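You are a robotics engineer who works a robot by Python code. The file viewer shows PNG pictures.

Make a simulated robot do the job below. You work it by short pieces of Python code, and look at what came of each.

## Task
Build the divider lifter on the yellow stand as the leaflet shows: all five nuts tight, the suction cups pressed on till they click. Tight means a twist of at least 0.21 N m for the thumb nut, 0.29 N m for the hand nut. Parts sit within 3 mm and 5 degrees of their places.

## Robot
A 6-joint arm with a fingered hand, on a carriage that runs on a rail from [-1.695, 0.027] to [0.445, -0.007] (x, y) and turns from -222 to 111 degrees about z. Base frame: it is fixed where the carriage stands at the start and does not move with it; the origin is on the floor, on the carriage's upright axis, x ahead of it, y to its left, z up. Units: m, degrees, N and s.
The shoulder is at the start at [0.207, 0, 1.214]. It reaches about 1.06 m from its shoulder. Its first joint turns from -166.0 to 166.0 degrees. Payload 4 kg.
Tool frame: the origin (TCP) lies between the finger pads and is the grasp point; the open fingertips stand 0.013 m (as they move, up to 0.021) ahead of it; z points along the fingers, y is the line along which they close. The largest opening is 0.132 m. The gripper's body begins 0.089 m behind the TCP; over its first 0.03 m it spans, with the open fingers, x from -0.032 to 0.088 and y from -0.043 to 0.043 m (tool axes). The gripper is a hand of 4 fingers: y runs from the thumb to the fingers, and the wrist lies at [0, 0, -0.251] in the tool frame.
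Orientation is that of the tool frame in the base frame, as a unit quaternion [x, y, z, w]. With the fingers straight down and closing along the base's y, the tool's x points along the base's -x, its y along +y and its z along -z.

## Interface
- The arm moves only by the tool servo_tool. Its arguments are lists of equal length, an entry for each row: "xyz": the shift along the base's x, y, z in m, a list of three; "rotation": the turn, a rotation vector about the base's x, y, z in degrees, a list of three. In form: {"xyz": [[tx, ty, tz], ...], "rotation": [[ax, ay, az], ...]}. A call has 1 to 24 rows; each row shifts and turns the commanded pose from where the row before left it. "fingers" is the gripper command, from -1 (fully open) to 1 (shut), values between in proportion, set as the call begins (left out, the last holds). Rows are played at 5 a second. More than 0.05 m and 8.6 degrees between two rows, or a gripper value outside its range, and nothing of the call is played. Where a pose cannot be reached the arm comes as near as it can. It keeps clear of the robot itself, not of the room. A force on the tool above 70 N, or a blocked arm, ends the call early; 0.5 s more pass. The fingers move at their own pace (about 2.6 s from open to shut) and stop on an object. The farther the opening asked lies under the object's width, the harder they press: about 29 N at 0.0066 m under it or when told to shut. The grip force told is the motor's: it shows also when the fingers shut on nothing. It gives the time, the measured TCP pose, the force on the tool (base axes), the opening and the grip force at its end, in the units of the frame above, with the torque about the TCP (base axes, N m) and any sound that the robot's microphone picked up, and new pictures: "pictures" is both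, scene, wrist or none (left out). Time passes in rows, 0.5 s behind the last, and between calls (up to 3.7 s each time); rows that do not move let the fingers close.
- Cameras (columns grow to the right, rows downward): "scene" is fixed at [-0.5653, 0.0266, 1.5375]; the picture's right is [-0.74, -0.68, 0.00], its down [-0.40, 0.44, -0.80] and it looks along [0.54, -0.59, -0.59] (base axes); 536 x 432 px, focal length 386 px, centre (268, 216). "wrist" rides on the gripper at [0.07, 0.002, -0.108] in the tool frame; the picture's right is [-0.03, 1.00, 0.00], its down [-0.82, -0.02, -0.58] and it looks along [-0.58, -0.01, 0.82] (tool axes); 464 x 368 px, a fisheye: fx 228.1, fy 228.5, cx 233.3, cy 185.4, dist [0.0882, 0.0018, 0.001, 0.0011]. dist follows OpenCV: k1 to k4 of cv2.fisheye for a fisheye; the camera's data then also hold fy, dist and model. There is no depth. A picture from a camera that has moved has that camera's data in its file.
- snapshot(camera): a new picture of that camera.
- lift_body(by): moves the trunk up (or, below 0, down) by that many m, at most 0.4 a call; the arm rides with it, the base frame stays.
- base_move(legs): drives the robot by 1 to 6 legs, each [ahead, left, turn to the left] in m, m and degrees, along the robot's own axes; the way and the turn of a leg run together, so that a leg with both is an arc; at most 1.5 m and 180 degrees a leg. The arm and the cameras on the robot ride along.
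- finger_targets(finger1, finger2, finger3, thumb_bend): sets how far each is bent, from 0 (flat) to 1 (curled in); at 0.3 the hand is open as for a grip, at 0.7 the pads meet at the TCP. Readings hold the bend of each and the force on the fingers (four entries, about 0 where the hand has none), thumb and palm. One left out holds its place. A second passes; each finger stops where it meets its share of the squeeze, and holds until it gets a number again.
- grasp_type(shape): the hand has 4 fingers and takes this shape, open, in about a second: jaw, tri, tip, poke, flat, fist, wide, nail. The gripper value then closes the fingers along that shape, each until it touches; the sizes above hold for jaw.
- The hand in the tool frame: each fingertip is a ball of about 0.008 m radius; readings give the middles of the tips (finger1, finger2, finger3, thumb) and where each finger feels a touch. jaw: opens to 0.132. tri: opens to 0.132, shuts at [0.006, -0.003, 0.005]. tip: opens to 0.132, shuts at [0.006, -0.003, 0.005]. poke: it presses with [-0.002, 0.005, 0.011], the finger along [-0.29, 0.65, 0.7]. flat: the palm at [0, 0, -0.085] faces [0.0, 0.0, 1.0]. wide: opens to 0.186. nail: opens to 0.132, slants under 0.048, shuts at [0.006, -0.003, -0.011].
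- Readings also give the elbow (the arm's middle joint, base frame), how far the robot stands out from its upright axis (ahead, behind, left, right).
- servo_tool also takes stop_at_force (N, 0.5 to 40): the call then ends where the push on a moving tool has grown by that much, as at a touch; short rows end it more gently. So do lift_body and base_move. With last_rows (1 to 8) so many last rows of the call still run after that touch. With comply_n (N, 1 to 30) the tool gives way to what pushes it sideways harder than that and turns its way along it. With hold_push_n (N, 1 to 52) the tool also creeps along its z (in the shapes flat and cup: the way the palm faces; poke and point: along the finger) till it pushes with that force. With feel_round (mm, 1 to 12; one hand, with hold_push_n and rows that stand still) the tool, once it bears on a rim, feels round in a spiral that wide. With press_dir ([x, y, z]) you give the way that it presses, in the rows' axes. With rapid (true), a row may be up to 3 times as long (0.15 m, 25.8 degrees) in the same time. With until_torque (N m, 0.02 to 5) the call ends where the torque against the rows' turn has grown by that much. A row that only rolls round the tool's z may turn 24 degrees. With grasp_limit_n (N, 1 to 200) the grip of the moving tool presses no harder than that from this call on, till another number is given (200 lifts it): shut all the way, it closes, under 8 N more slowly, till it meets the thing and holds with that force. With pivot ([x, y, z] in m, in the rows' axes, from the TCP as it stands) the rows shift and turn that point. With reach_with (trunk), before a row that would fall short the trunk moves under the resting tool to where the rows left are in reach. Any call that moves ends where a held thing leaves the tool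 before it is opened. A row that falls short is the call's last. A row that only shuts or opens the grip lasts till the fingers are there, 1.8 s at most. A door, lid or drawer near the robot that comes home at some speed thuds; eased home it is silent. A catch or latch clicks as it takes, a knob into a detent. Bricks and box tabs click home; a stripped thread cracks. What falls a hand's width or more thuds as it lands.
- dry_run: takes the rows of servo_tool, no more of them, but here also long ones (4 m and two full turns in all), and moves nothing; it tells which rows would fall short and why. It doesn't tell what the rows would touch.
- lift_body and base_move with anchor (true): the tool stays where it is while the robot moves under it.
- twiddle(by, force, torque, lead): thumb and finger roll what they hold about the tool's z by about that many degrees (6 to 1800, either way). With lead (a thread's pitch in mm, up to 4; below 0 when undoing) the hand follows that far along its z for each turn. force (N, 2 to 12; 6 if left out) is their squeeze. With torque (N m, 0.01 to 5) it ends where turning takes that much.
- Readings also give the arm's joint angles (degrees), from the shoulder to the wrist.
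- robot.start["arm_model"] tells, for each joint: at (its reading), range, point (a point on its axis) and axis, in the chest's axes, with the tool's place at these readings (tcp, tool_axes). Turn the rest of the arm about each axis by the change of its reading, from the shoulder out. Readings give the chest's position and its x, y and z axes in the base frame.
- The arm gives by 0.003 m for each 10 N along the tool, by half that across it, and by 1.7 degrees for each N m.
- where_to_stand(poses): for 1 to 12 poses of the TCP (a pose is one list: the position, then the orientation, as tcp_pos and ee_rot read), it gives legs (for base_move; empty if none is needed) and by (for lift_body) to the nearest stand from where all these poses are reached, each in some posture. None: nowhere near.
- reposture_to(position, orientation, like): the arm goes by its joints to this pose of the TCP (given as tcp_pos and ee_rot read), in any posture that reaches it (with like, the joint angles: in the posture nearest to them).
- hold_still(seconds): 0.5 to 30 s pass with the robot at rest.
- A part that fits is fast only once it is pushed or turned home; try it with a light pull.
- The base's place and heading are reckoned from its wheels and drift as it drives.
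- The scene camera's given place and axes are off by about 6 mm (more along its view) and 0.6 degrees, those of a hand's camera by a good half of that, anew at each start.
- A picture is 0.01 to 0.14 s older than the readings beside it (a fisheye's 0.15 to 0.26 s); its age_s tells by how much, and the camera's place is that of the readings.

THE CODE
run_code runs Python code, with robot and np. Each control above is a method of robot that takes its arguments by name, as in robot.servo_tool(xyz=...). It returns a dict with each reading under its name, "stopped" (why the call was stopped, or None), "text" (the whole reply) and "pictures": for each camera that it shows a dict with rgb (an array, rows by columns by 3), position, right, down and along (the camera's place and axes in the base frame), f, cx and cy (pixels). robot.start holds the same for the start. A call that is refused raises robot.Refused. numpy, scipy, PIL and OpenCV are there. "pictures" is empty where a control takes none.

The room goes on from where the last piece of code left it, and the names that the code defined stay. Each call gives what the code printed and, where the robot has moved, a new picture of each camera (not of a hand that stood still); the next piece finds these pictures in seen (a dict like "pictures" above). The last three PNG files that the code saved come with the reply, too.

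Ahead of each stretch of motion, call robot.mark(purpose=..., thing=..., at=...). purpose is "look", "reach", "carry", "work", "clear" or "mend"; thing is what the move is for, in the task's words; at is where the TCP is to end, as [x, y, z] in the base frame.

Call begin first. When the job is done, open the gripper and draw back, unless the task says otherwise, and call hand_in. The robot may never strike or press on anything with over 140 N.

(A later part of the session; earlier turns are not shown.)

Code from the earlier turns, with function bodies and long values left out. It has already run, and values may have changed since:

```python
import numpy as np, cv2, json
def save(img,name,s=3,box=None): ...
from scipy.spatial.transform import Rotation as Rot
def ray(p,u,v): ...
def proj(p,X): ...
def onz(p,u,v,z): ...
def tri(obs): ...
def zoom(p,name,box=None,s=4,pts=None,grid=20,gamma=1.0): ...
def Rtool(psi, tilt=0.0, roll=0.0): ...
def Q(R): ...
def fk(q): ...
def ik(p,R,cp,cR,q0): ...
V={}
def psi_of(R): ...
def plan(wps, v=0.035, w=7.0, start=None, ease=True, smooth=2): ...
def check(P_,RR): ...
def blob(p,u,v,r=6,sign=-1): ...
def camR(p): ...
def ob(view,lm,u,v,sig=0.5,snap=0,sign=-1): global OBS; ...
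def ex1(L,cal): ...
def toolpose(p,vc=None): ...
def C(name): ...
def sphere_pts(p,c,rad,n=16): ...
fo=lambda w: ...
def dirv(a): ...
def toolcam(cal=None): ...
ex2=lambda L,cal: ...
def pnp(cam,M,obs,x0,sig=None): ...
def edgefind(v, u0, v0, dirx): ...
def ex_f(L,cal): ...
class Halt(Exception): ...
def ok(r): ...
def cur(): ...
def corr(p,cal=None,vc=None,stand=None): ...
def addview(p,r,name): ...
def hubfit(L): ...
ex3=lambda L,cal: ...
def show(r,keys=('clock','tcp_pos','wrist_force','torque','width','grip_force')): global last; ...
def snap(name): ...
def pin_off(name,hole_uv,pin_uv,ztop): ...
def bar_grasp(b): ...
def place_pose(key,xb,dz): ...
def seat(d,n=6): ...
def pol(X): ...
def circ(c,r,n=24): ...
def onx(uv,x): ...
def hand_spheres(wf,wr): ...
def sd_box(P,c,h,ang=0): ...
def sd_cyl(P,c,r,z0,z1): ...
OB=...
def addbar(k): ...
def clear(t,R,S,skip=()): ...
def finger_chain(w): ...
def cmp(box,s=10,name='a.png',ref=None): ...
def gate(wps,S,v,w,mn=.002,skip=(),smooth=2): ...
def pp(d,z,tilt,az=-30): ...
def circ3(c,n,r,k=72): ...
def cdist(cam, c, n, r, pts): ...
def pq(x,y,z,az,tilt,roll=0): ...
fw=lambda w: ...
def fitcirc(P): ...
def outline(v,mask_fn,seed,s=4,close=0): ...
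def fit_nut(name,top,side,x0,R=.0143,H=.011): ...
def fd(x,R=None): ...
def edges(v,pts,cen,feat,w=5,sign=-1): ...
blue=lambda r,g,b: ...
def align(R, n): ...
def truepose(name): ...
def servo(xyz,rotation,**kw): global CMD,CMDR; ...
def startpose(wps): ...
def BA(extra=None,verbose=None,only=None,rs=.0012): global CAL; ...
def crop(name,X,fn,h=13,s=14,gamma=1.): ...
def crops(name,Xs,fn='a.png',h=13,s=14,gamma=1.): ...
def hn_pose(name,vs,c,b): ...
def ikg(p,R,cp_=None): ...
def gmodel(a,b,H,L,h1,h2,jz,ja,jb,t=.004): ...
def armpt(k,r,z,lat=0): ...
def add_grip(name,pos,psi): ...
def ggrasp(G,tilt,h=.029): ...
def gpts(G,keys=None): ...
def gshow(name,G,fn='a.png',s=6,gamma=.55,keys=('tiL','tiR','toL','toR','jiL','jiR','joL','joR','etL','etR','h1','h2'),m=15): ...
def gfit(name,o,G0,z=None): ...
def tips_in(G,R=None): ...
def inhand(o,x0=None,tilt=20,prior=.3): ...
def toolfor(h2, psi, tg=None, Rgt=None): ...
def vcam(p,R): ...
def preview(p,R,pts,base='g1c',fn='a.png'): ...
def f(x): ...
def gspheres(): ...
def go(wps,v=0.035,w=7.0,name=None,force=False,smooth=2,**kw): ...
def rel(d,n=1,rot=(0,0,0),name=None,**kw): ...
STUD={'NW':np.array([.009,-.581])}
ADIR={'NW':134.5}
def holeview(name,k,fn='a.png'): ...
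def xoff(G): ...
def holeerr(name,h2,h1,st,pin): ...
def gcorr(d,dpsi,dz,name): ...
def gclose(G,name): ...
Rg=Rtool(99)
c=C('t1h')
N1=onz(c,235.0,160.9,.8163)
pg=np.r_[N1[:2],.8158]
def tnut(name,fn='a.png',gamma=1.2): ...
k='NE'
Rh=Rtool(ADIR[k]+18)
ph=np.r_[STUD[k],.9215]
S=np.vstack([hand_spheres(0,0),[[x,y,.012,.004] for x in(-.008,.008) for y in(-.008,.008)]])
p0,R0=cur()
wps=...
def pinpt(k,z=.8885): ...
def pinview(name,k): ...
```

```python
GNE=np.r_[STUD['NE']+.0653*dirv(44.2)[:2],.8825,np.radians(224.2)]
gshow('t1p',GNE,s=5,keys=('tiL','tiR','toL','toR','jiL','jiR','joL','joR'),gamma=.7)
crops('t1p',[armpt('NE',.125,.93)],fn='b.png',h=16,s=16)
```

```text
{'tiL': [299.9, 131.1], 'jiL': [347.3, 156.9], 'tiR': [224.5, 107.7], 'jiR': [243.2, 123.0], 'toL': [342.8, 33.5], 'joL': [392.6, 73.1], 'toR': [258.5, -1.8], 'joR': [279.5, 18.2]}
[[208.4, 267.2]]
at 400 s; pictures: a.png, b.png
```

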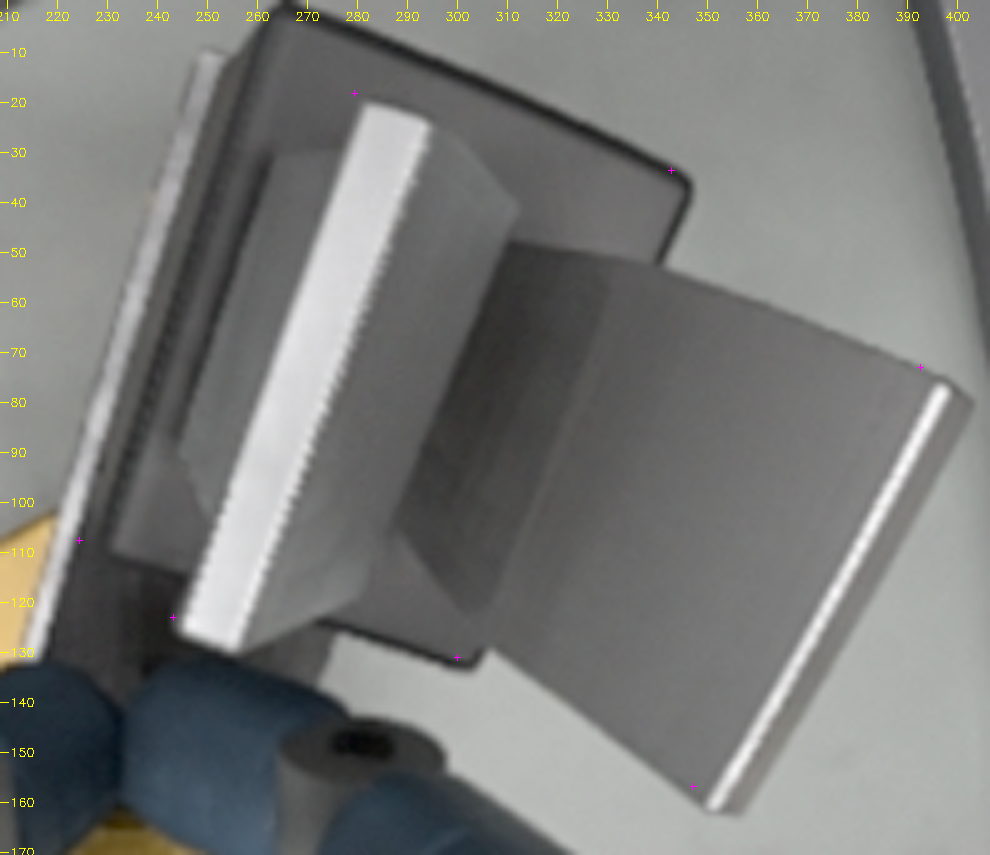

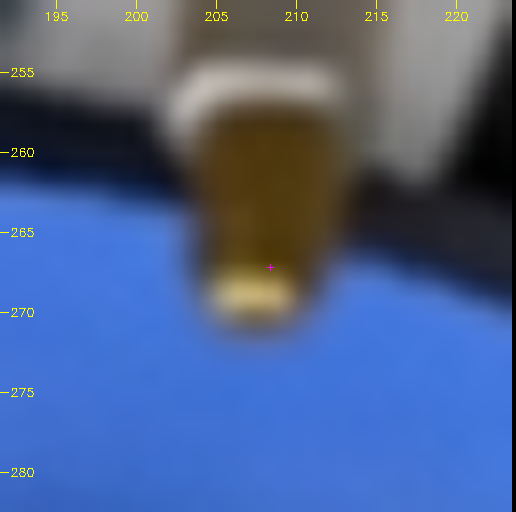

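```python
Gf=gfit('t1p',dict(tiL=(303.8,134),tiR=(229,109.8),toL=(347.8,35.8),toR=(263.8,-.7),jiL=(353,162.5),jiR=(249.5,128),joL=(399.5,77),joR=(286.5,21.5)),GNE,z=.8825)
h2=gpts(Gf)['h2']; print('big hole',h2,STUD['NE'])
c=C('t1p'); st=onz(c,207.3,269,.9305); print('stem',st,armpt('NE',.125,.93))
p,R=cur(); tc=toolcam()
def nut_in_tool(uv,z=-.0003):
    o,d=ray(tc,*uv); return o+d*(z-o[2])/d[2]
nt=nut_in_tool((232.7,184.2)); print('nut in tool',nt,'world',p+R@nt)
```

```text
G [ 0.3302 -0.5412  0.8838] 224.27 res [-0.3 -0.4 -1.2  0.3 -0.7 -0.1 -1.2  0.4  0.4 -1.   0.1 -0.2  0.4  0.7  1.   0.2  0.6]
big hole [ 0.2835 -0.5868  0.8878] [ 0.2825 -0.5855]
stem [ 0.2323 -0.6357  0.9305] [ 0.2339 -0.6348  0.93  ]
nut in tool [ 0.0012 -0.     -0.0003] world [ 0.2816 -0.5845  0.9233]
at 400 s; pictures: none, as the robot has not moved
```

```python
tp,Rt=truepose('t1p'); d=h2[:2]-tp[:2]; print(tp,d)
r=ok(rel([d[0]*.8,d[1]*.8,-.002],1,name='t1q'))
a=np.hstack([V[n]['rgb'][90:150,210:320] for n in('t1p','t1q')]); zoom(a,'a.png',None,6,grid=10,gamma=.7)
def track(n0,n1,uv,h=8,rng=14):
    A=cv2.cvtColor(V[n0]['rgb'],cv2.COLOR_RGB2GRAY).astype(np.float32);B=cv2.cvtColor(V[n1]['rgb'],cv2.COLOR_RGB2GRAY).astype(np.float32)
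    s=4; T=cv2.resize(cv2.getRectSubPix(A,(2*h+1,2*h+1),tuple(map(float,uv))),None,fx=s,fy=s,interpolation=cv2.INTER_CUBIC)
    W=cv2.resize(cv2.getRectSubPix(B,(2*(h+rng)+1,)*2,tuple(map(float,uv))),None,fx=s,fy=s,interpolation=cv2.INTER_CUBIC)
    m=cv2.matchTemplate(W,T,cv2.TM_CCOEFF_NORMED); _,mx,_,l=cv2.minMaxLoc(m)
    return np.array(uv)+np.array(l)/s-rng,mx
OO=dict(tiL=(303.8,134),tiR=(229,109.8),toL=(347.8,35.8),jiL=(353,162.5),jiR=(249.5,128),joL=(399.5,77),joR=(286.5,21.5))
T_={k_:track('t1p','t1q',uv,h=6) for k_,uv in OO.items()}; print({k_:(v[0].round(1).tolist(),round(v[1],2)) for k_,v in T_.items()})
Gf2=gfit('t1q',{k_:v[0] for k_,v in T_.items() if v[1]>.9},Gf,z=.8825); print(gpts(Gf2)['h2'][:2]-truepose('t1q')[0][:2])
```

```text
[ 0.2816 -0.5853  0.922 ] [ 0.0019 -0.0014]
400.9 [0.2851, -0.5867, 0.921] [-0.7, -0.3, -0.3] [-0.03, -0.02, -0.07] 0.0 8.3 psi 62.52 z [ 0.004 -0.002] q [-43.1, 13.8, 0.0, 128.9, -0.1, 37.1, -18.3] m-cmd [ 1.5 -0.   1. ]
   | mean force: [0.07, -0.14, -0.54]
   | touch: [[0.0148, 0.0037, 0.0059], [-0.0131, 0.0031, 0.005], [-0.0133, -0.0021, 0.0048], [0.0161, -0.0019, 0.0051]]
{'tiL': ([300.8, 135.5], 0.98), 'tiR': ([225.2, 111.0], 0.96), 'toL': ([346.0, 34.3], 1.0), 'jiL': ([350.8, 166.0], 0.98), 'jiR': ([241.5, 130.2], 1.0), 'joL': ([399.8, 76.2], 0.99), 'joR': ([279.5, 18.0], 1.0)}
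G [ 0.3314 -0.5412  0.8845] 224.51 res [ 0.3 -0.5 -2.2  0.2 -0.7 -0.2  0.5 -1.2  0.2  0.2  0.1  0.7  0.5  0.4  1. ]
[ 0.0005 -0.0004]
at 401 s; pictures: scene, wrist, a.png
```

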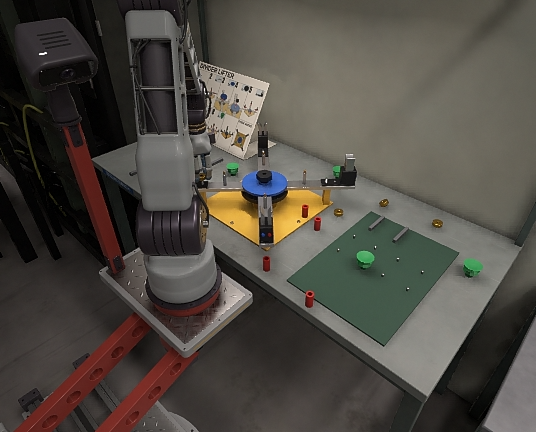

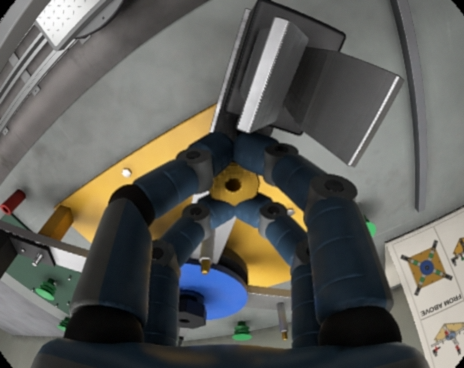

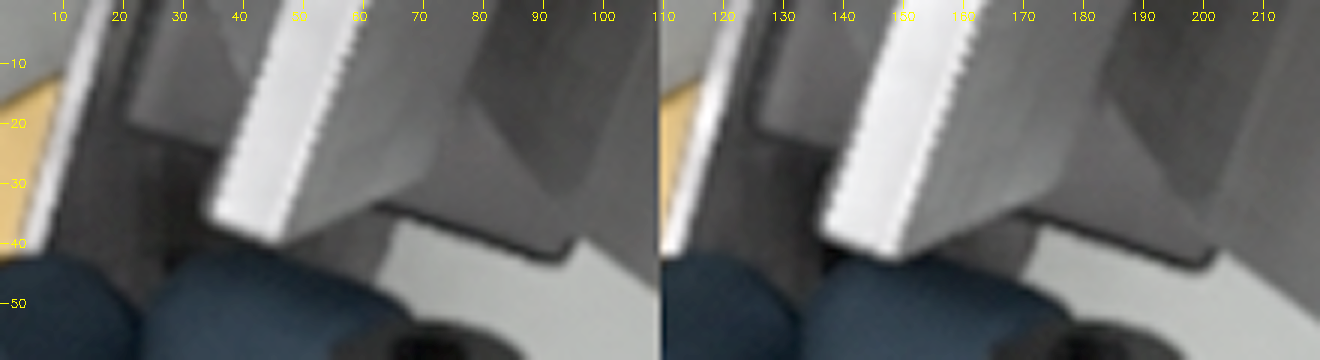

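```python
r=servo([[0,0,-.0015]]*11,[[0,0,0]]*11,stop_at_force=3); show(r)
r=rel([0,0,0],3,name='t1s'); print(last['finger forces']); tnut('t1s',gamma=.8)
```

```text
403.2 [0.2825, -0.585, 0.9084] [-0.6, -0.8, -1.4] [0.03, -0.03, 0.02] 0.0 8.0 psi 62.52 z [ 0.004 -0.002] q [-43.1, 15.1, 0.0, 129.5, 0.0, 35.3, -18.4] m-cmd [ 1.1 -0.   0. ]
   | touch: [[0.0144, 0.0038, 0.005], [-0.0144, 0.0037, 0.0058], [-0.0141, -0.0029, 0.0045], [0.015, -0.0024, 0.005]]
   | stopped in row 9: the force on the tool changed by as much as was asked; the commanded pose now lies on the row's line, as far along as the tool got
403.9 [0.2825, -0.585, 0.9084] [0.8, -1.3, -1.4] [0.02, -0.04, -0.03] 0.0 7.8 psi 62.52 z [ 0.004 -0.002] q [-43.1, 15.1, 0.0, 129.5, 0.0, 35.3, -18.4] m-cmd [ 1.1 -0.   0. ]
   | mean force: [0.28, -0.68, -0.93]
   | touch: [[0.0139, 0.0039, 0.0047], [-0.0137, 0.003, 0.0048], [-0.0137, -0.0023, 0.0043], [0.0148, -0.0016, 0.0058]]
[11.6, 9.2, 11.0, 0.1, 8.1, 0.0]
nominal top centre [232.769 186.758]
at 404 s; pictures: scene, wrist, a.png
```

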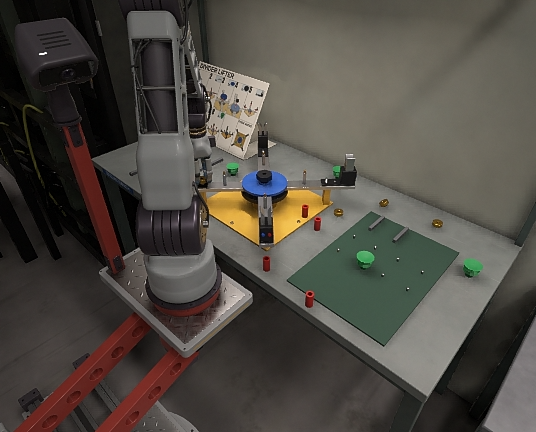

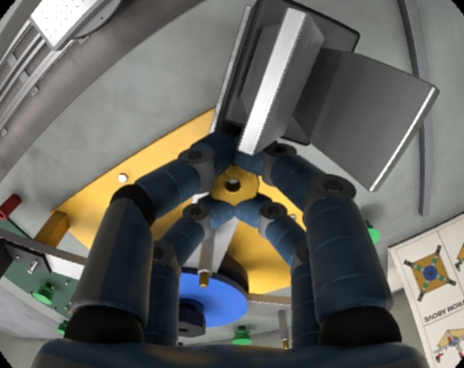

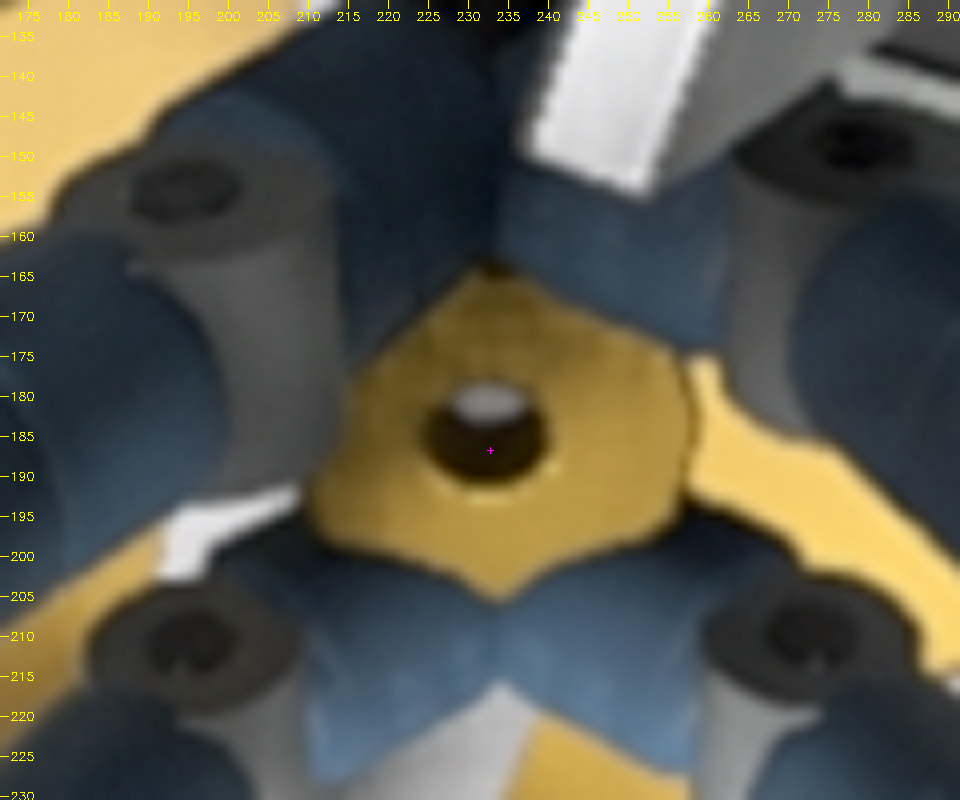

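```python
robot.mark(purpose='work',thing='thumb nut',at=np.array(last['tcp_pos']).tolist())
def brief(r,tag=''):
    global last
    last=r; R=Rot.from_quat(r['ee_rot']).as_matrix()
    extra=[l for l in r['text'].split('\n') if 'sound' in l or 'stopped' in l or 'heard' in l or 'click' in l or 'crack' in l]
    print(tag,r['clock'],'p',r['tcp_pos'],'psi %.1f'%psi_of(R),'F',r['wrist_force'],'T',r['torque'],'w',r['width'],r['grip_force'],r['finger forces'][:5],extra)
    return r
def turn(a,n,dz=0,pre=0,post=0,**kw):
    xyz=[[0,0,0]]*pre+[[0,0,dz/n]]*n+[[0,0,0]]*post; rot=[[0,0,0]]*pre+[[0,0,a/n]]*n+[[0,0,0]]*post
    return servo(xyz,rot,**kw)
r=brief(turn(-42,4,dz=-.0003,until_torque=.12),'turn')
if not r['stopped']:
    r=brief(turn(0,1,fingers=fo(.022),grasp_limit_n=200),'open'); snap('t1o')
    r=brief(turn(47,3,post=2),'back'); snap('t1b')
    a=np.hstack([V[n]['rgb'][130:235,175:290] for n in('t1o','t1b')]); zoom(a,'a.png',None,6,grid=0,gamma=.8)
```

```text
turn 405.1 p [0.2823, -0.585, 0.9085] psi 20.3 F [-0.2, -1.0, -2.9] T [0.03, -0.03, 0.03] w 0.0 8.1 [12.3, 9.2, 11.3, 0.0, 8.5] []
open 406.3 p [0.2828, -0.5873, 0.9091] psi 20.4 F [0.4, 0.1, 0.2] T [-0.01, 0.01, 0.0] w 0.0243 0.0 [0.1, 0.0, 0.0, 0.0, 0.0] []
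back 407.4 p [0.2813, -0.5856, 0.9077] psi 67.4 F [0.4, -0.6, 0.3] T [0.01, -0.03, 0.04] w 0.0237 0.0 [0.0, 0.1, 0.0, 0.0, 0.0] []
at 407 s; pictures: scene, wrist, a.png
```

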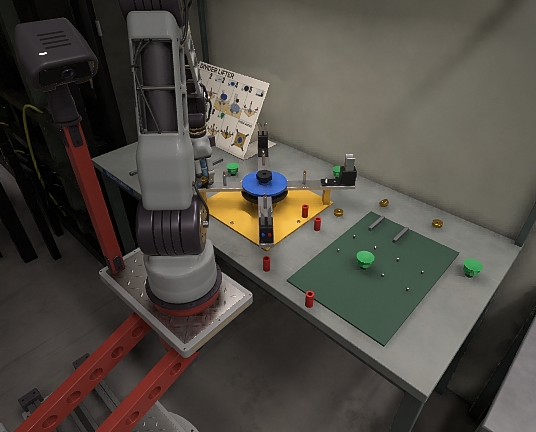

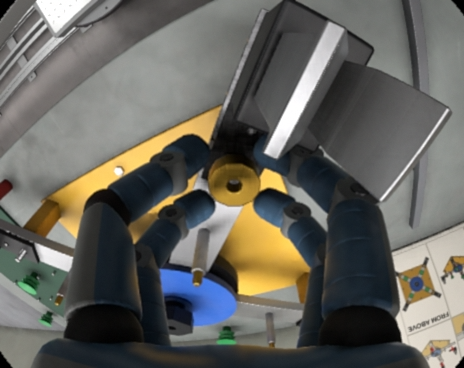

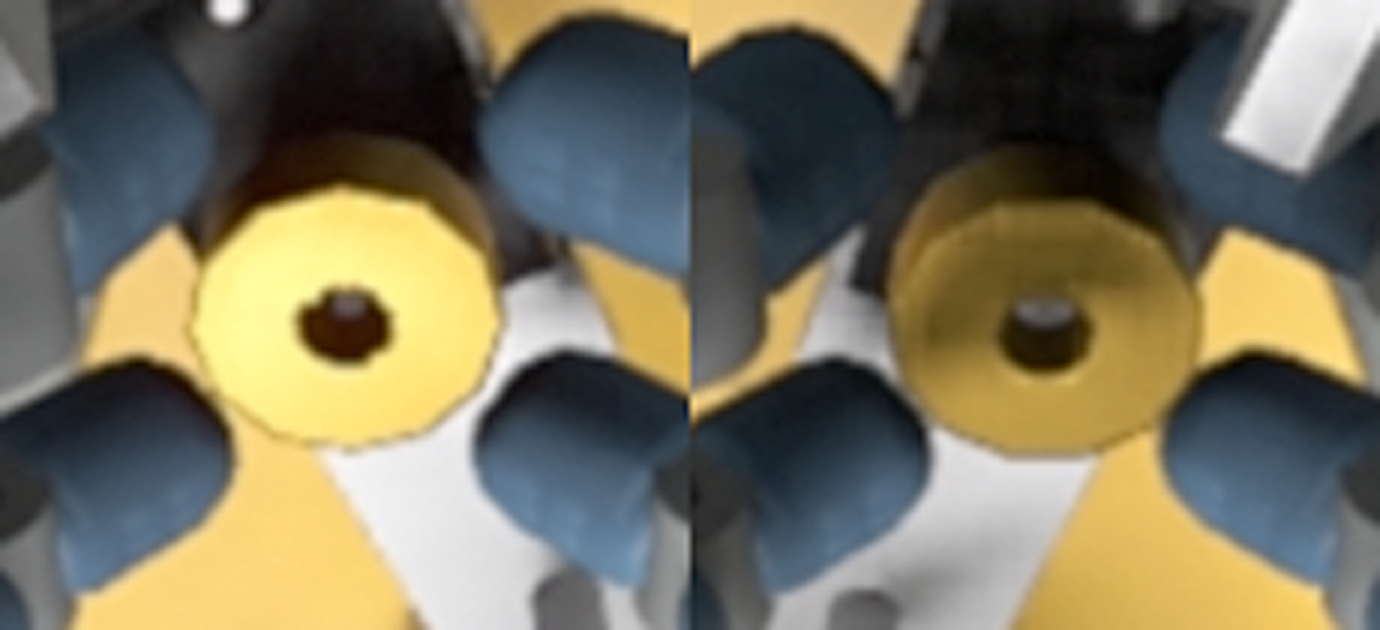

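```python
def stroke(A=48,n=3,wc=.001,wo=.021,tq=.12,pic=None,back=True):
    r=brief(turn(-A,n,dz=-.00017,pre=1,fingers=fo(wc),until_torque=tq),'turn')
    if pic: snap(pic+'a')
    if r['stopped']: return r
    if back:
        r=brief(turn(A,2 if A<=48 else 3,pre=1,fingers=fo(wo)),'back')
        if pic: snap(pic+'b')
    return r
for i in range(2):
    r=stroke(pic='t1_%d'%i)
    if r['stopped']: break
def strip(names,fn='a.png'):
    a=np.hstack([V[n]['rgb'][145:220,195:270] for n in names]); zoom(a,fn,None,5,grid=0,gamma=.8)
strip([n for n in V if n.startswith('t1_')])
```

```text
turn 409.5 p [0.2829, -0.587, 0.9073] psi 19.1 F [-1.0, -3.1, -0.9] T [0.0, -0.06, 0.03] w 0.0 27.8 [35.7, 0.1, 40.5, 0.1, 0.1] []
back 411.2 p [0.2847, -0.5845, 0.9082] psi 67.3 F [-1.2, -1.3, 0.1] T [0.01, 0.01, 0.0] w 0.0212 0.0 [0.0, 0.0, 0.1, 0.0, 0.1] []
turn 412.9 p [0.2827, -0.5873, 0.9068] psi 19.0 F [-0.1, -4.2, 0.3] T [-0.01, -0.14, 0.02] w 0.0 29.0 [49.2, 0.1, 45.0, 0.0, 0.1] []
back 414.6 p [0.2836, -0.5859, 0.9083] psi 67.0 F [-0.1, -0.6, -0.7] T [0.0, 0.01, -0.01] w 0.0216 0.2 [0.0, 0.1, 0.0, 0.1, 0.1] []
at 415 s; pictures: scene, wrist, a.png
```

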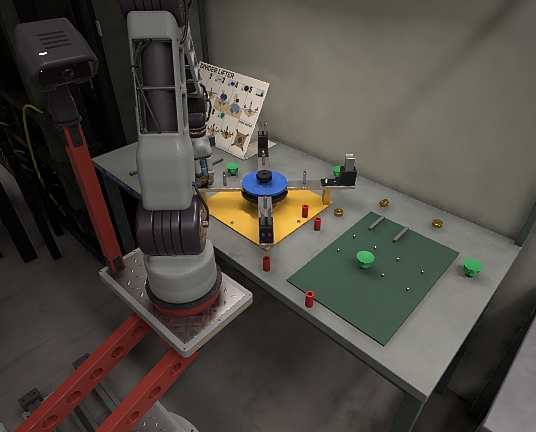

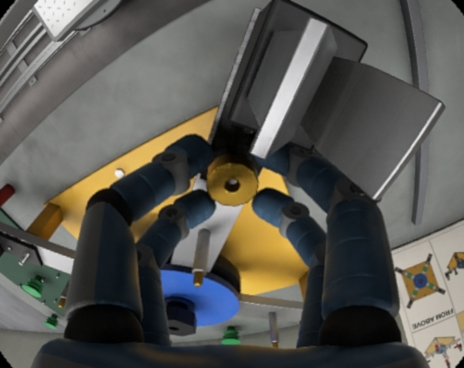

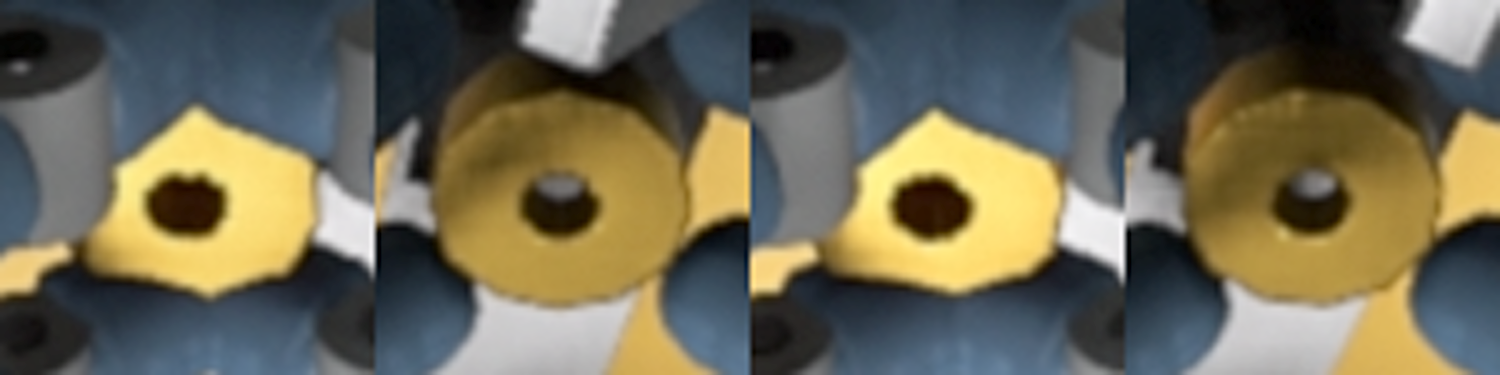

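```python
def stroke(A=48,wo=.021,tq=.12,pic=None,lim=5,pre=2,dz=-.00017,n=3):
    rot=[[0,0,-.25]]*pre+[[0,0,-(A-.25*pre)/n]]*n; xyz=[[0,0,0]]*pre+[[0,0,dz/n]]*n
    r=brief(servo(xyz,rot,fingers=1,grasp_limit_n=lim,until_torque=tq),'turn')
    if pic: snap(pic+'a'); print('    ',r['fingertips'])
    if r['stopped']: return r
    rot=[[0,0,.25],[0,0,3.75],[0,0,(A-4)/2],[0,0,(A-4)/2]]
    r=brief(servo([[0,0,0]]*4,rot,fingers=fo(wo)),'back')
    if pic: snap(pic+'b')
    return r
for i in range(2,4):
    r=stroke(pic='t1_%d'%i)
    if r['stopped']: break
strip([n for n in V if n.startswith('t1_')][-4:])
```

```text
turn 416.1 p [0.2832, -0.5859, 0.9078] psi 19.0 F [-2.3, 0.1, 0.1] T [0.0, 0.04, 0.03] w 0.0 3.7 [4.6, 4.0, 5.4, 0.1, 4.9] []
     [[0.0177, 0.0067, 0.0053], [-0.0182, 0.0079, 0.0057], [-0.0173, -0.0069, 0.0054], [0.0192, -0.0065, 0.0049]]
back 417.3 p [0.2834, -0.5862, 0.9083] psi 67.3 F [0.8, 1.0, 0.2] T [0.01, 0.0, 0.01] w 0.0227 0.1 [0.0, 0.0, 0.0, 0.0, 0.0] []
turn 418.8 p [0.2832, -0.5859, 0.9088] psi 18.9 F [-3.4, 0.4, 0.2] T [-0.01, 0.0, 0.04] w 0.0034 5.1 [3.9, 2.9, 7.8, 0.0, 4.7] []
     [[0.0172, 0.0104, 0.005], [-0.0185, 0.01, 0.0046], [-0.0183, -0.0079, 0.0043], [0.019, -0.0097, 0.0046]]
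back 421.0 p [0.2819, -0.5857, 0.9086] psi 67.0 F [-0.4, 0.6, 0.7] T [0.0, 0.03, 0.03] w 0.0215 0.0 [0.0, 0.0, 0.0, 0.0, 0.1] []
at 421 s; pictures: scene, wrist, a.png
```

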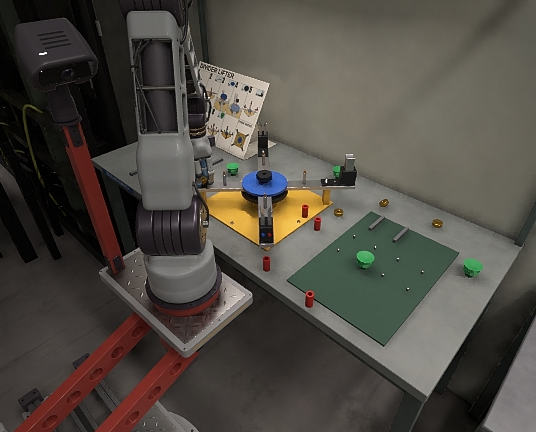

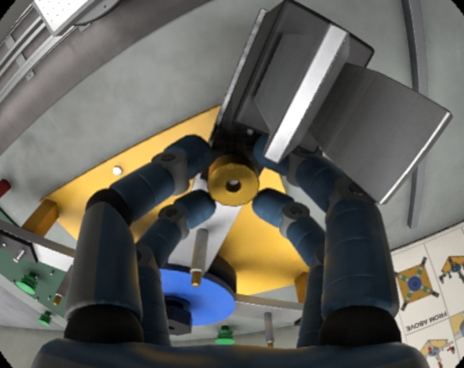

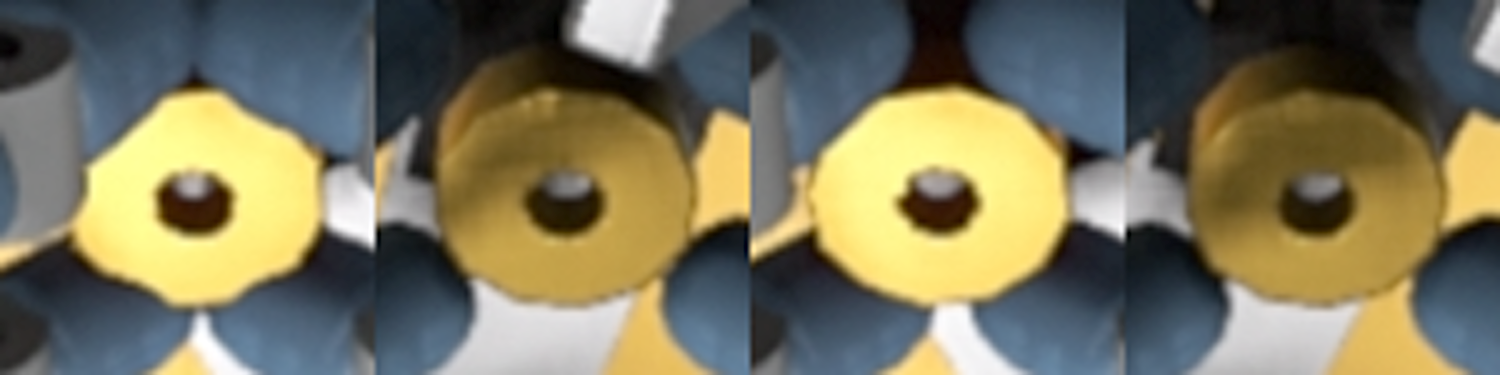

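```python
NS={'NE':4}
def brief(r,tag='',quiet=False):
    global last
    last=r; R=Rot.from_quat(r['ee_rot']).as_matrix()
    extra=[l[:160] for l in r['text'].split('\n') if any(w in l for w in('sound','stopped','heard','click','crack','thud'))]
    if not quiet or extra: print(tag,r['clock'],'p',r['tcp_pos'],'psi %.1f'%psi_of(R),'F',r['wrist_force'],'T',r['torque'],'w',r['width'],r['grip_force'],r['finger forces'][:5],extra)
    return r
def back(A,wo=.021,d=(0,0,0),post=0):
    rot=[[0,0,.25],[0,0,A*.1],[0,0,(A*.9-.25)/2],[0,0,(A*.9-.25)/2]]+[[0,0,0]]*post
    return brief(servo([[0,0,0],[0,0,0],(np.array(d)/2).tolist(),(np.array(d)/2).tolist()]+[[0,0,0]]*post,rot,fingers=fo(wo)),'back',quiet=True)
def strokes(k,N,A=48,tq=.1,lim=5,n=3,dz=-.00017,pic=None):
    for i in range(N):
        r=brief(turn(-A,n,dz=dz,pre=1,fingers=1,grasp_limit_n=lim,until_torque=tq),'turn%d'%(NS[k]+1))
        NS[k]+=1
        if r['stopped']: return r
        if np.linalg.norm(r['wrist_force'])>9 or abs(r['torque'][2])>.11: print('load'); return r
        r=back(A,post=2 if (pic and i==N-1) else 0)
        if r['stopped'] or np.linalg.norm(r['wrist_force'])>4: raise Halt('touch on the way back')
    if pic: snap(pic)
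    return r
NS['NE']=5
r=strokes('NE',8,pic='t1_8')
def bore(names,fn='a.png'):
    a=np.hstack([V[n]['rgb'][150:214,200:266] for n in names]); zoom(a,fn,None,7,grid=0,gamma=.8)
bore(['t1b','t1_3b','t1_8'])
```

```text
turn6 423.1 p [0.2834, -0.587, 0.9076] psi 19.0 F [1.7, 1.8, 0.0] T [0.02, 0.01, 0.02] w 0.0046 5.5 [4.4, 3.3, 4.8, 0.0, 4.5] []
turn7 426.2 p [0.2824, -0.5875, 0.9069] psi 19.1 F [-0.5, 1.1, 0.1] T [-0.04, -0.02, 0.02] w 0.005 3.9 [4.7, 1.9, 6.1, 0.0, 1.7] []
turn8 429.4 p [0.282, -0.5863, 0.9077] psi 18.9 F [-1.4, 1.0, 0.1] T [0.01, 0.02, 0.04] w 0.0003 5.1 [7.1, 5.8, 8.5, 0.0, 6.5] []
turn9 432.4 p [0.2832, -0.5868, 0.9077] psi 19.0 F [0.2, 1.4, 2.7] T [0.03, -0.01, 0.03] w 0.0 5.1 [7.4, 5.6, 8.1, 0.0, 7.1] []
turn10 435.5 p [0.2834, -0.5868, 0.9068] psi 19.0 F [-1.4, -1.0, 0.5] T [-0.01, 0.01, 0.04] w 0.0 3.6 [4.9, 5.7, 5.4, 0.1, 5.0] []
turn11 438.7 p [0.2829, -0.585, 0.9067] psi 18.9 F [0.3, 0.1, 0.2] T [0.02, 0.01, 0.0] w 0.0002 5.3 [6.5, 6.0, 6.4, 0.0, 7.2] []
turn12 441.7 p [0.2814, -0.5866, 0.9044] psi 19.1 F [0.2, 0.7, -0.7] T [0.01, 0.0, 0.05] w 0.0 3.5 [5.2, 5.3, 5.9, 0.0, 6.1] []
turn13 444.9 p [0.2813, -0.5865, 0.9045] psi 19.1 F [-0.5, 1.5, 1.0] T [0.02, 0.0, 0.01] w 0.0 4.8 [5.7, 5.5, 6.9, 0.0, 6.8] []
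at 446 s; pictures: scene, wrist, a.png
```

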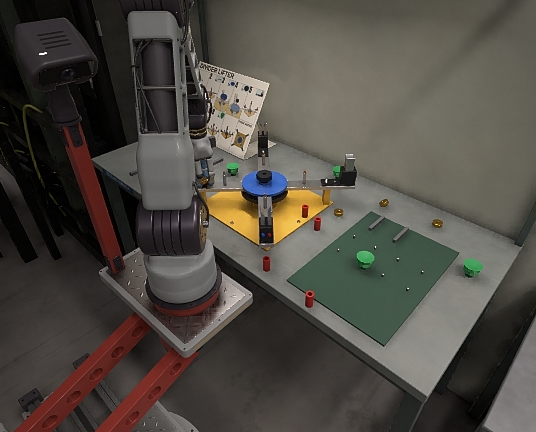

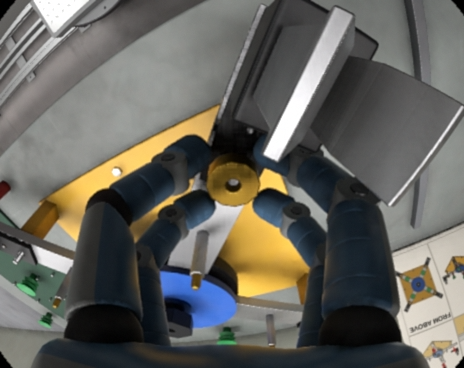

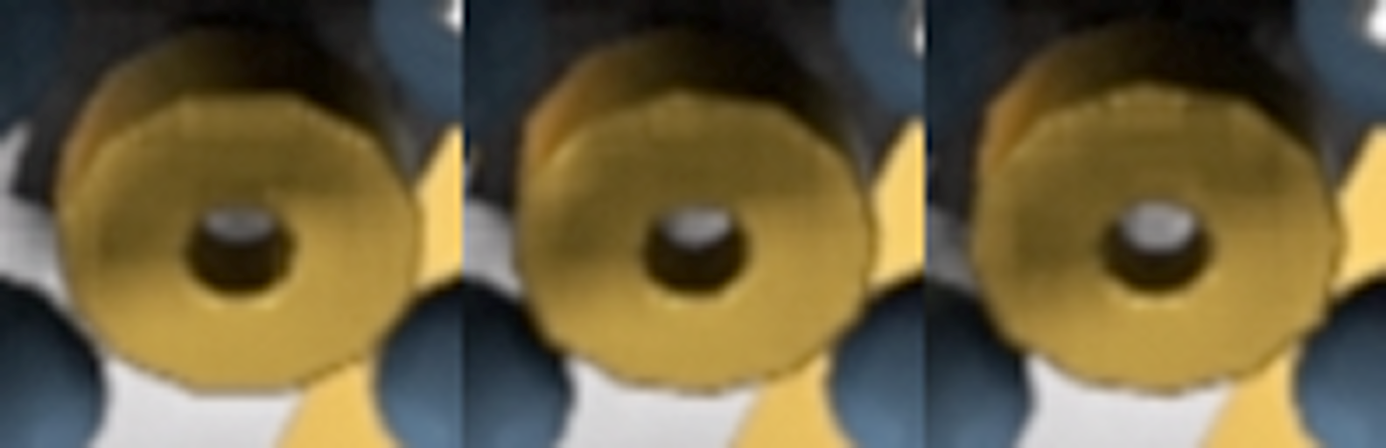

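```python
r=strokes('NE',8,dz=-.00012,pic='t1_16')
if 't1_16' in V: bore(['t1b','t1_8','t1_16'])
```

```text
turn14 447.9 p [0.2824, -0.5861, 0.9047] psi 19.0 F [-0.8, 0.4, 0.0] T [-0.02, 0.01, 0.02] w 0.0002 3.3 [3.5, 5.2, 4.3, 0.0, 5.3] []
turn15 450.9 p [0.2835, -0.5869, 0.9061] psi 19.2 F [0.1, 0.5, 0.8] T [0.0, -0.02, 0.03] w 0.0 5.2 [6.2, 5.9, 5.3, 0.0, 7.3] []
turn16 454.1 p [0.2823, -0.5859, 0.9059] psi 19.1 F [0.2, -0.3, -0.8] T [0.0, 0.0, 0.08] w 0.0 5.0 [6.3, 5.8, 6.1, 0.0, 5.3] []
turn17 457.1 p [0.283, -0.5863, 0.9056] psi 19.2 F [-1.7, 0.9, 0.8] T [0.0, -0.03, 0.05] w 0.0003 4.5 [5.5, 5.7, 6.1, 0.1, 6.4] []
turn18 460.3 p [0.2829, -0.5867, 0.9045] psi 19.1 F [-1.5, -1.5, 0.2] T [0.01, 0.01, 0.03] w 0.0002 3.3 [5.8, 4.8, 6.8, 0.0, 5.5] []
turn19 463.4 p [0.2826, -0.5863, 0.9041] psi 19.1 F [-1.0, 0.9, 0.2] T [0.01, 0.04, 0.05] w 0.0004 4.6 [5.0, 6.5, 6.5, 0.0, 6.9] []
turn20 466.4 p [0.2826, -0.585, 0.9051] psi 19.2 F [1.0, -0.8, -1.0] T [0.04, -0.01, 0.02] w 0.0 5.0 [6.9, 5.7, 5.8, 0.1, 6.0] []
turn21 469.6 p [0.2833, -0.5863, 0.9047] psi 19.3 F [-2.7, -2.5, 0.9] T [-0.01, -0.03, -0.02] w 0.0 4.9 [6.4, 6.8, 5.4, 0.0, 6.1] []
at 471 s; pictures: scene, wrist, a.png
```

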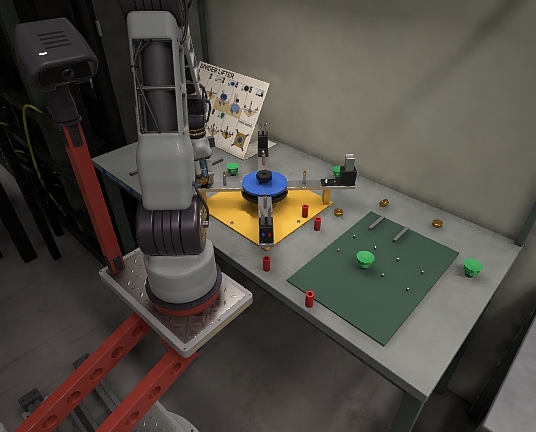

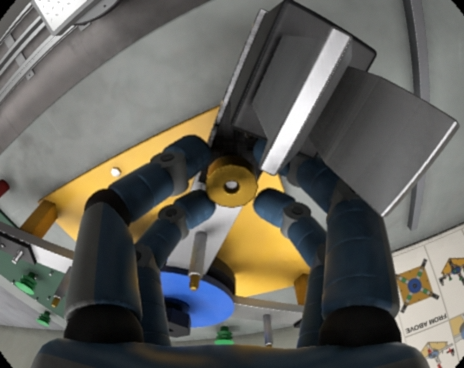

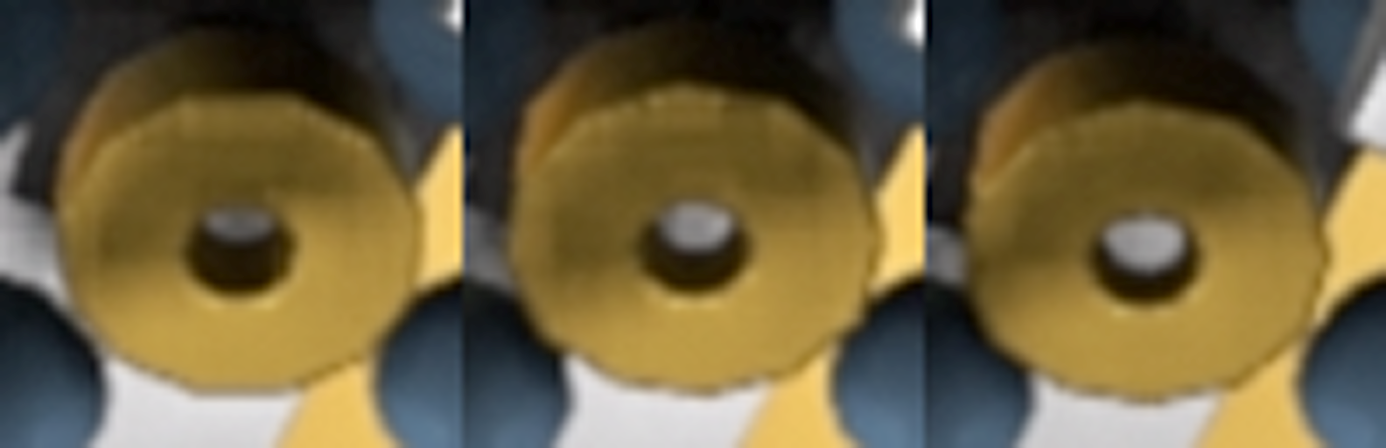

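```python
r=strokes('NE',10,n=4,dz=-.0001,pic='t1_26')
snap('t1_x'); bore(['t1_8','t1_16','t1_x'])
```

```text
turn22 472.9 p [0.2832, -0.5861, 0.9064] psi 19.3 F [-0.6, -0.6, 0.2] T [-0.02, 0.02, 0.05] w 0.0 3.9 [5.5, 4.6, 4.6, 0.0, 4.5] []
turn23 476.2 p [0.2822, -0.5849, 0.9063] psi 19.1 F [-0.6, 0.3, 0.3] T [0.0, -0.02, 0.05] w 0.0001 5.3 [7.3, 4.6, 6.6, 0.0, 5.6] []
turn24 479.6 p [0.2828, -0.5861, 0.9043] psi 19.3 F [-1.6, -1.7, -1.3] T [0.01, 0.0, 0.06] w 0.0045 5.0 [5.2, 3.4, 5.0, 0.0, 3.2] []
turn25 483.2 p [0.2836, -0.586, 0.9059] psi 19.2 F [-0.2, 0.6, -0.5] T [-0.01, 0.08, 0.01] w 0.0 4.6 [8.5, 4.6, 9.1, 0.0, 4.1] []
turn26 486.5 p [0.2836, -0.586, 0.9058] psi 19.1 F [0.2, 0.3, 0.0] T [0.01, 0.03, 0.01] w 0.0 3.9 [5.5, 5.0, 5.4, 0.1, 4.1] []
turn27 489.8 p [0.2842, -0.5874, 0.9056] psi 19.3 F [-1.2, -0.3, 0.9] T [-0.01, 0.01, 0.03] w 0.0001 3.7 [5.3, 5.6, 5.8, 0.1, 6.1] []
turn28 493.0 p [0.2817, -0.5874, 0.9048] psi 19.3 F [-0.6, 0.4, -0.4] T [0.03, 0.01, 0.01] w 0.0 3.4 [5.0, 4.8, 4.9, 0.1, 6.0] []
turn29 496.3 p [0.2824, -0.5877, 0.9068] psi 19.3 F [0.5, 1.0, 0.4] T [0.01, 0.0, 0.0] w 0.0 4.0 [6.0, 5.7, 5.3, 0.0, 7.1] []
turn30 499.6 p [0.2824, -0.5862, 0.9048] psi 19.3 F [0.4, 2.3, 0.0] T [0.03, 0.0, 0.05] w 0.0 3.8 [5.2, 4.7, 5.7, 0.0, 6.5] []
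turn31 503.0 p [0.2816, -0.5852, 0.9051] psi 19.5 F [-1.6, 0.4, 0.0] T [0.01, -0.01, 0.03] w 0.0 3.6 [6.0, 5.6, 5.9, 0.1, 5.9] []
at 504 s; pictures: scene, wrist, a.png
```

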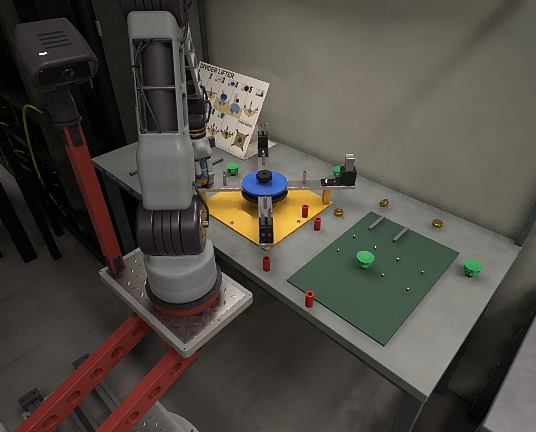

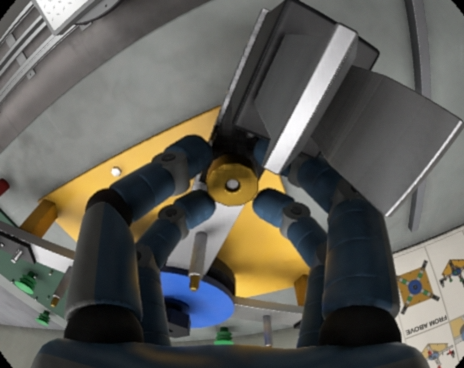

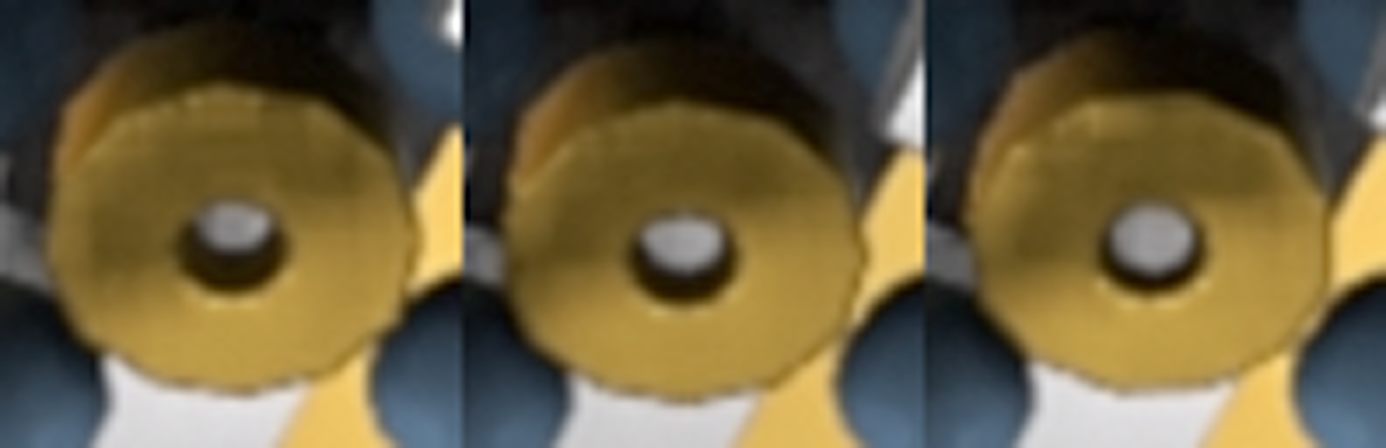

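```python
r=strokes('NE',7,n=4,dz=-.00008,pic='t1_33')
snap('t1_y'); bore(['t1_16','t1_x','t1_y'])
```

```text
turn32 506.6 p [0.282, -0.5854, 0.9047] psi 19.5 F [-4.1, -0.9, 0.5] T [0.01, 0.04, 0.02] w 0.0002 4.8 [4.6, 7.1, 6.6, 0.0, 6.5] []
turn33 510.4 p [0.2838, -0.5861, 0.9073] psi 19.2 F [0.0, -0.1, 0.5] T [0.0, -0.01, 0.04] w 0.0 4.8 [7.7, 5.0, 4.9, 0.0, 6.3] []
turn34 514.1 p [0.2831, -0.5868, 0.9046] psi 19.6 F [-0.1, 0.5, -0.2] T [0.0, 0.0, 0.02] w 0.0 3.2 [6.3, 4.6, 5.8, 0.0, 4.9] []
turn35 518.0 p [0.2836, -0.5868, 0.9059] psi 19.7 F [0.2, -0.5, 0.1] T [0.0, -0.01, 0.1] w 0.0002 5.2 [9.2, 5.8, 6.3, 0.0, 6.7] []
turn36 522.0 p [0.2832, -0.5855, 0.9047] psi 19.6 F [0.0, -0.8, 0.0] T [0.04, -0.02, 0.11] w 0.0016 5.9 [10.9, 3.8, 10.5, 0.0, 3.1] ['stopped in row 5: the torque grew by the amount asked; the commanded pose is now the measured one']
at 522 s; pictures: scene, wrist, a.png
```

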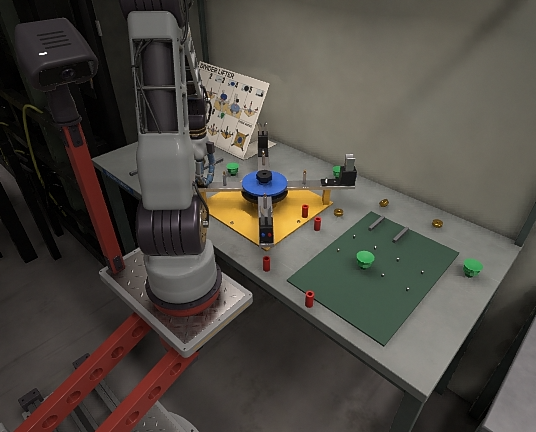

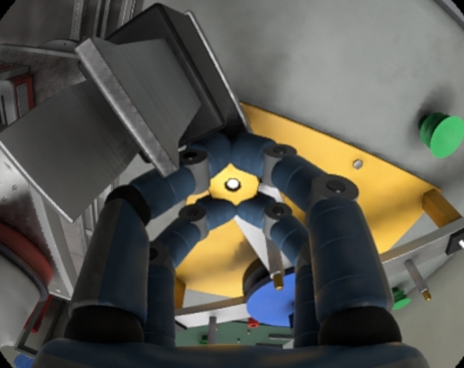

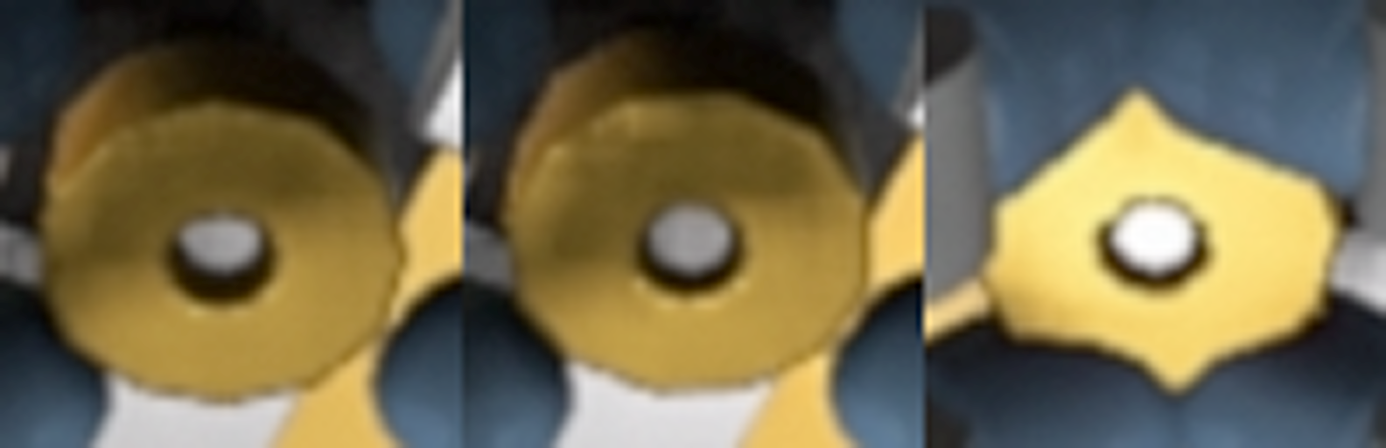

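```python
r=back(42)
r=brief(turn(0,1,fingers=1,grasp_limit_n=22),'grip')
T0=r['torque'][2]
r=brief(turn(-40,20,until_torque=.27),'tight')
print(r['fingertips'])
r=brief(turn(0,2),'hold'); snap('t1_z'); bore(['t1_x','t1_y','t1_z'])
```

```text
grip 525.1 p [0.2847, -0.5871, 0.904] psi 61.5 F [0.6, 0.2, -4.7] T [0.04, 0.02, 0.04] w 0.0001 23.1 [30.4, 17.5, 21.8, 0.1, 0.1] []
tight 529.7 p [0.284, -0.5883, 0.9021] psi 32.2 F [-0.5, 0.0, 0.8] T [0.02, 0.08, 0.2] w 0.0001 22.2 [0.0, 0.1, 35.4, 0.0, 0.0] ['stopped in row 16: the torque grew by the amount asked; the commanded pose is now the measured one']
[[0.0179, 0.0019, 0.0031], [-0.0185, 0.0057, 0.004], [-0.0184, -0.0008, 0.0021], [0.021, -0.0039, 0.0039]]
hold 530.1 p [0.284, -0.5884, 0.902] psi 32.2 F [0.9, -0.7, -0.3] T [0.0, 0.02, 0.16] w 0.0001 22.2 [0.0, 0.0, 35.5, 0.0, 0.1] []
at 530 s; pictures: scene, wrist, a.png
```

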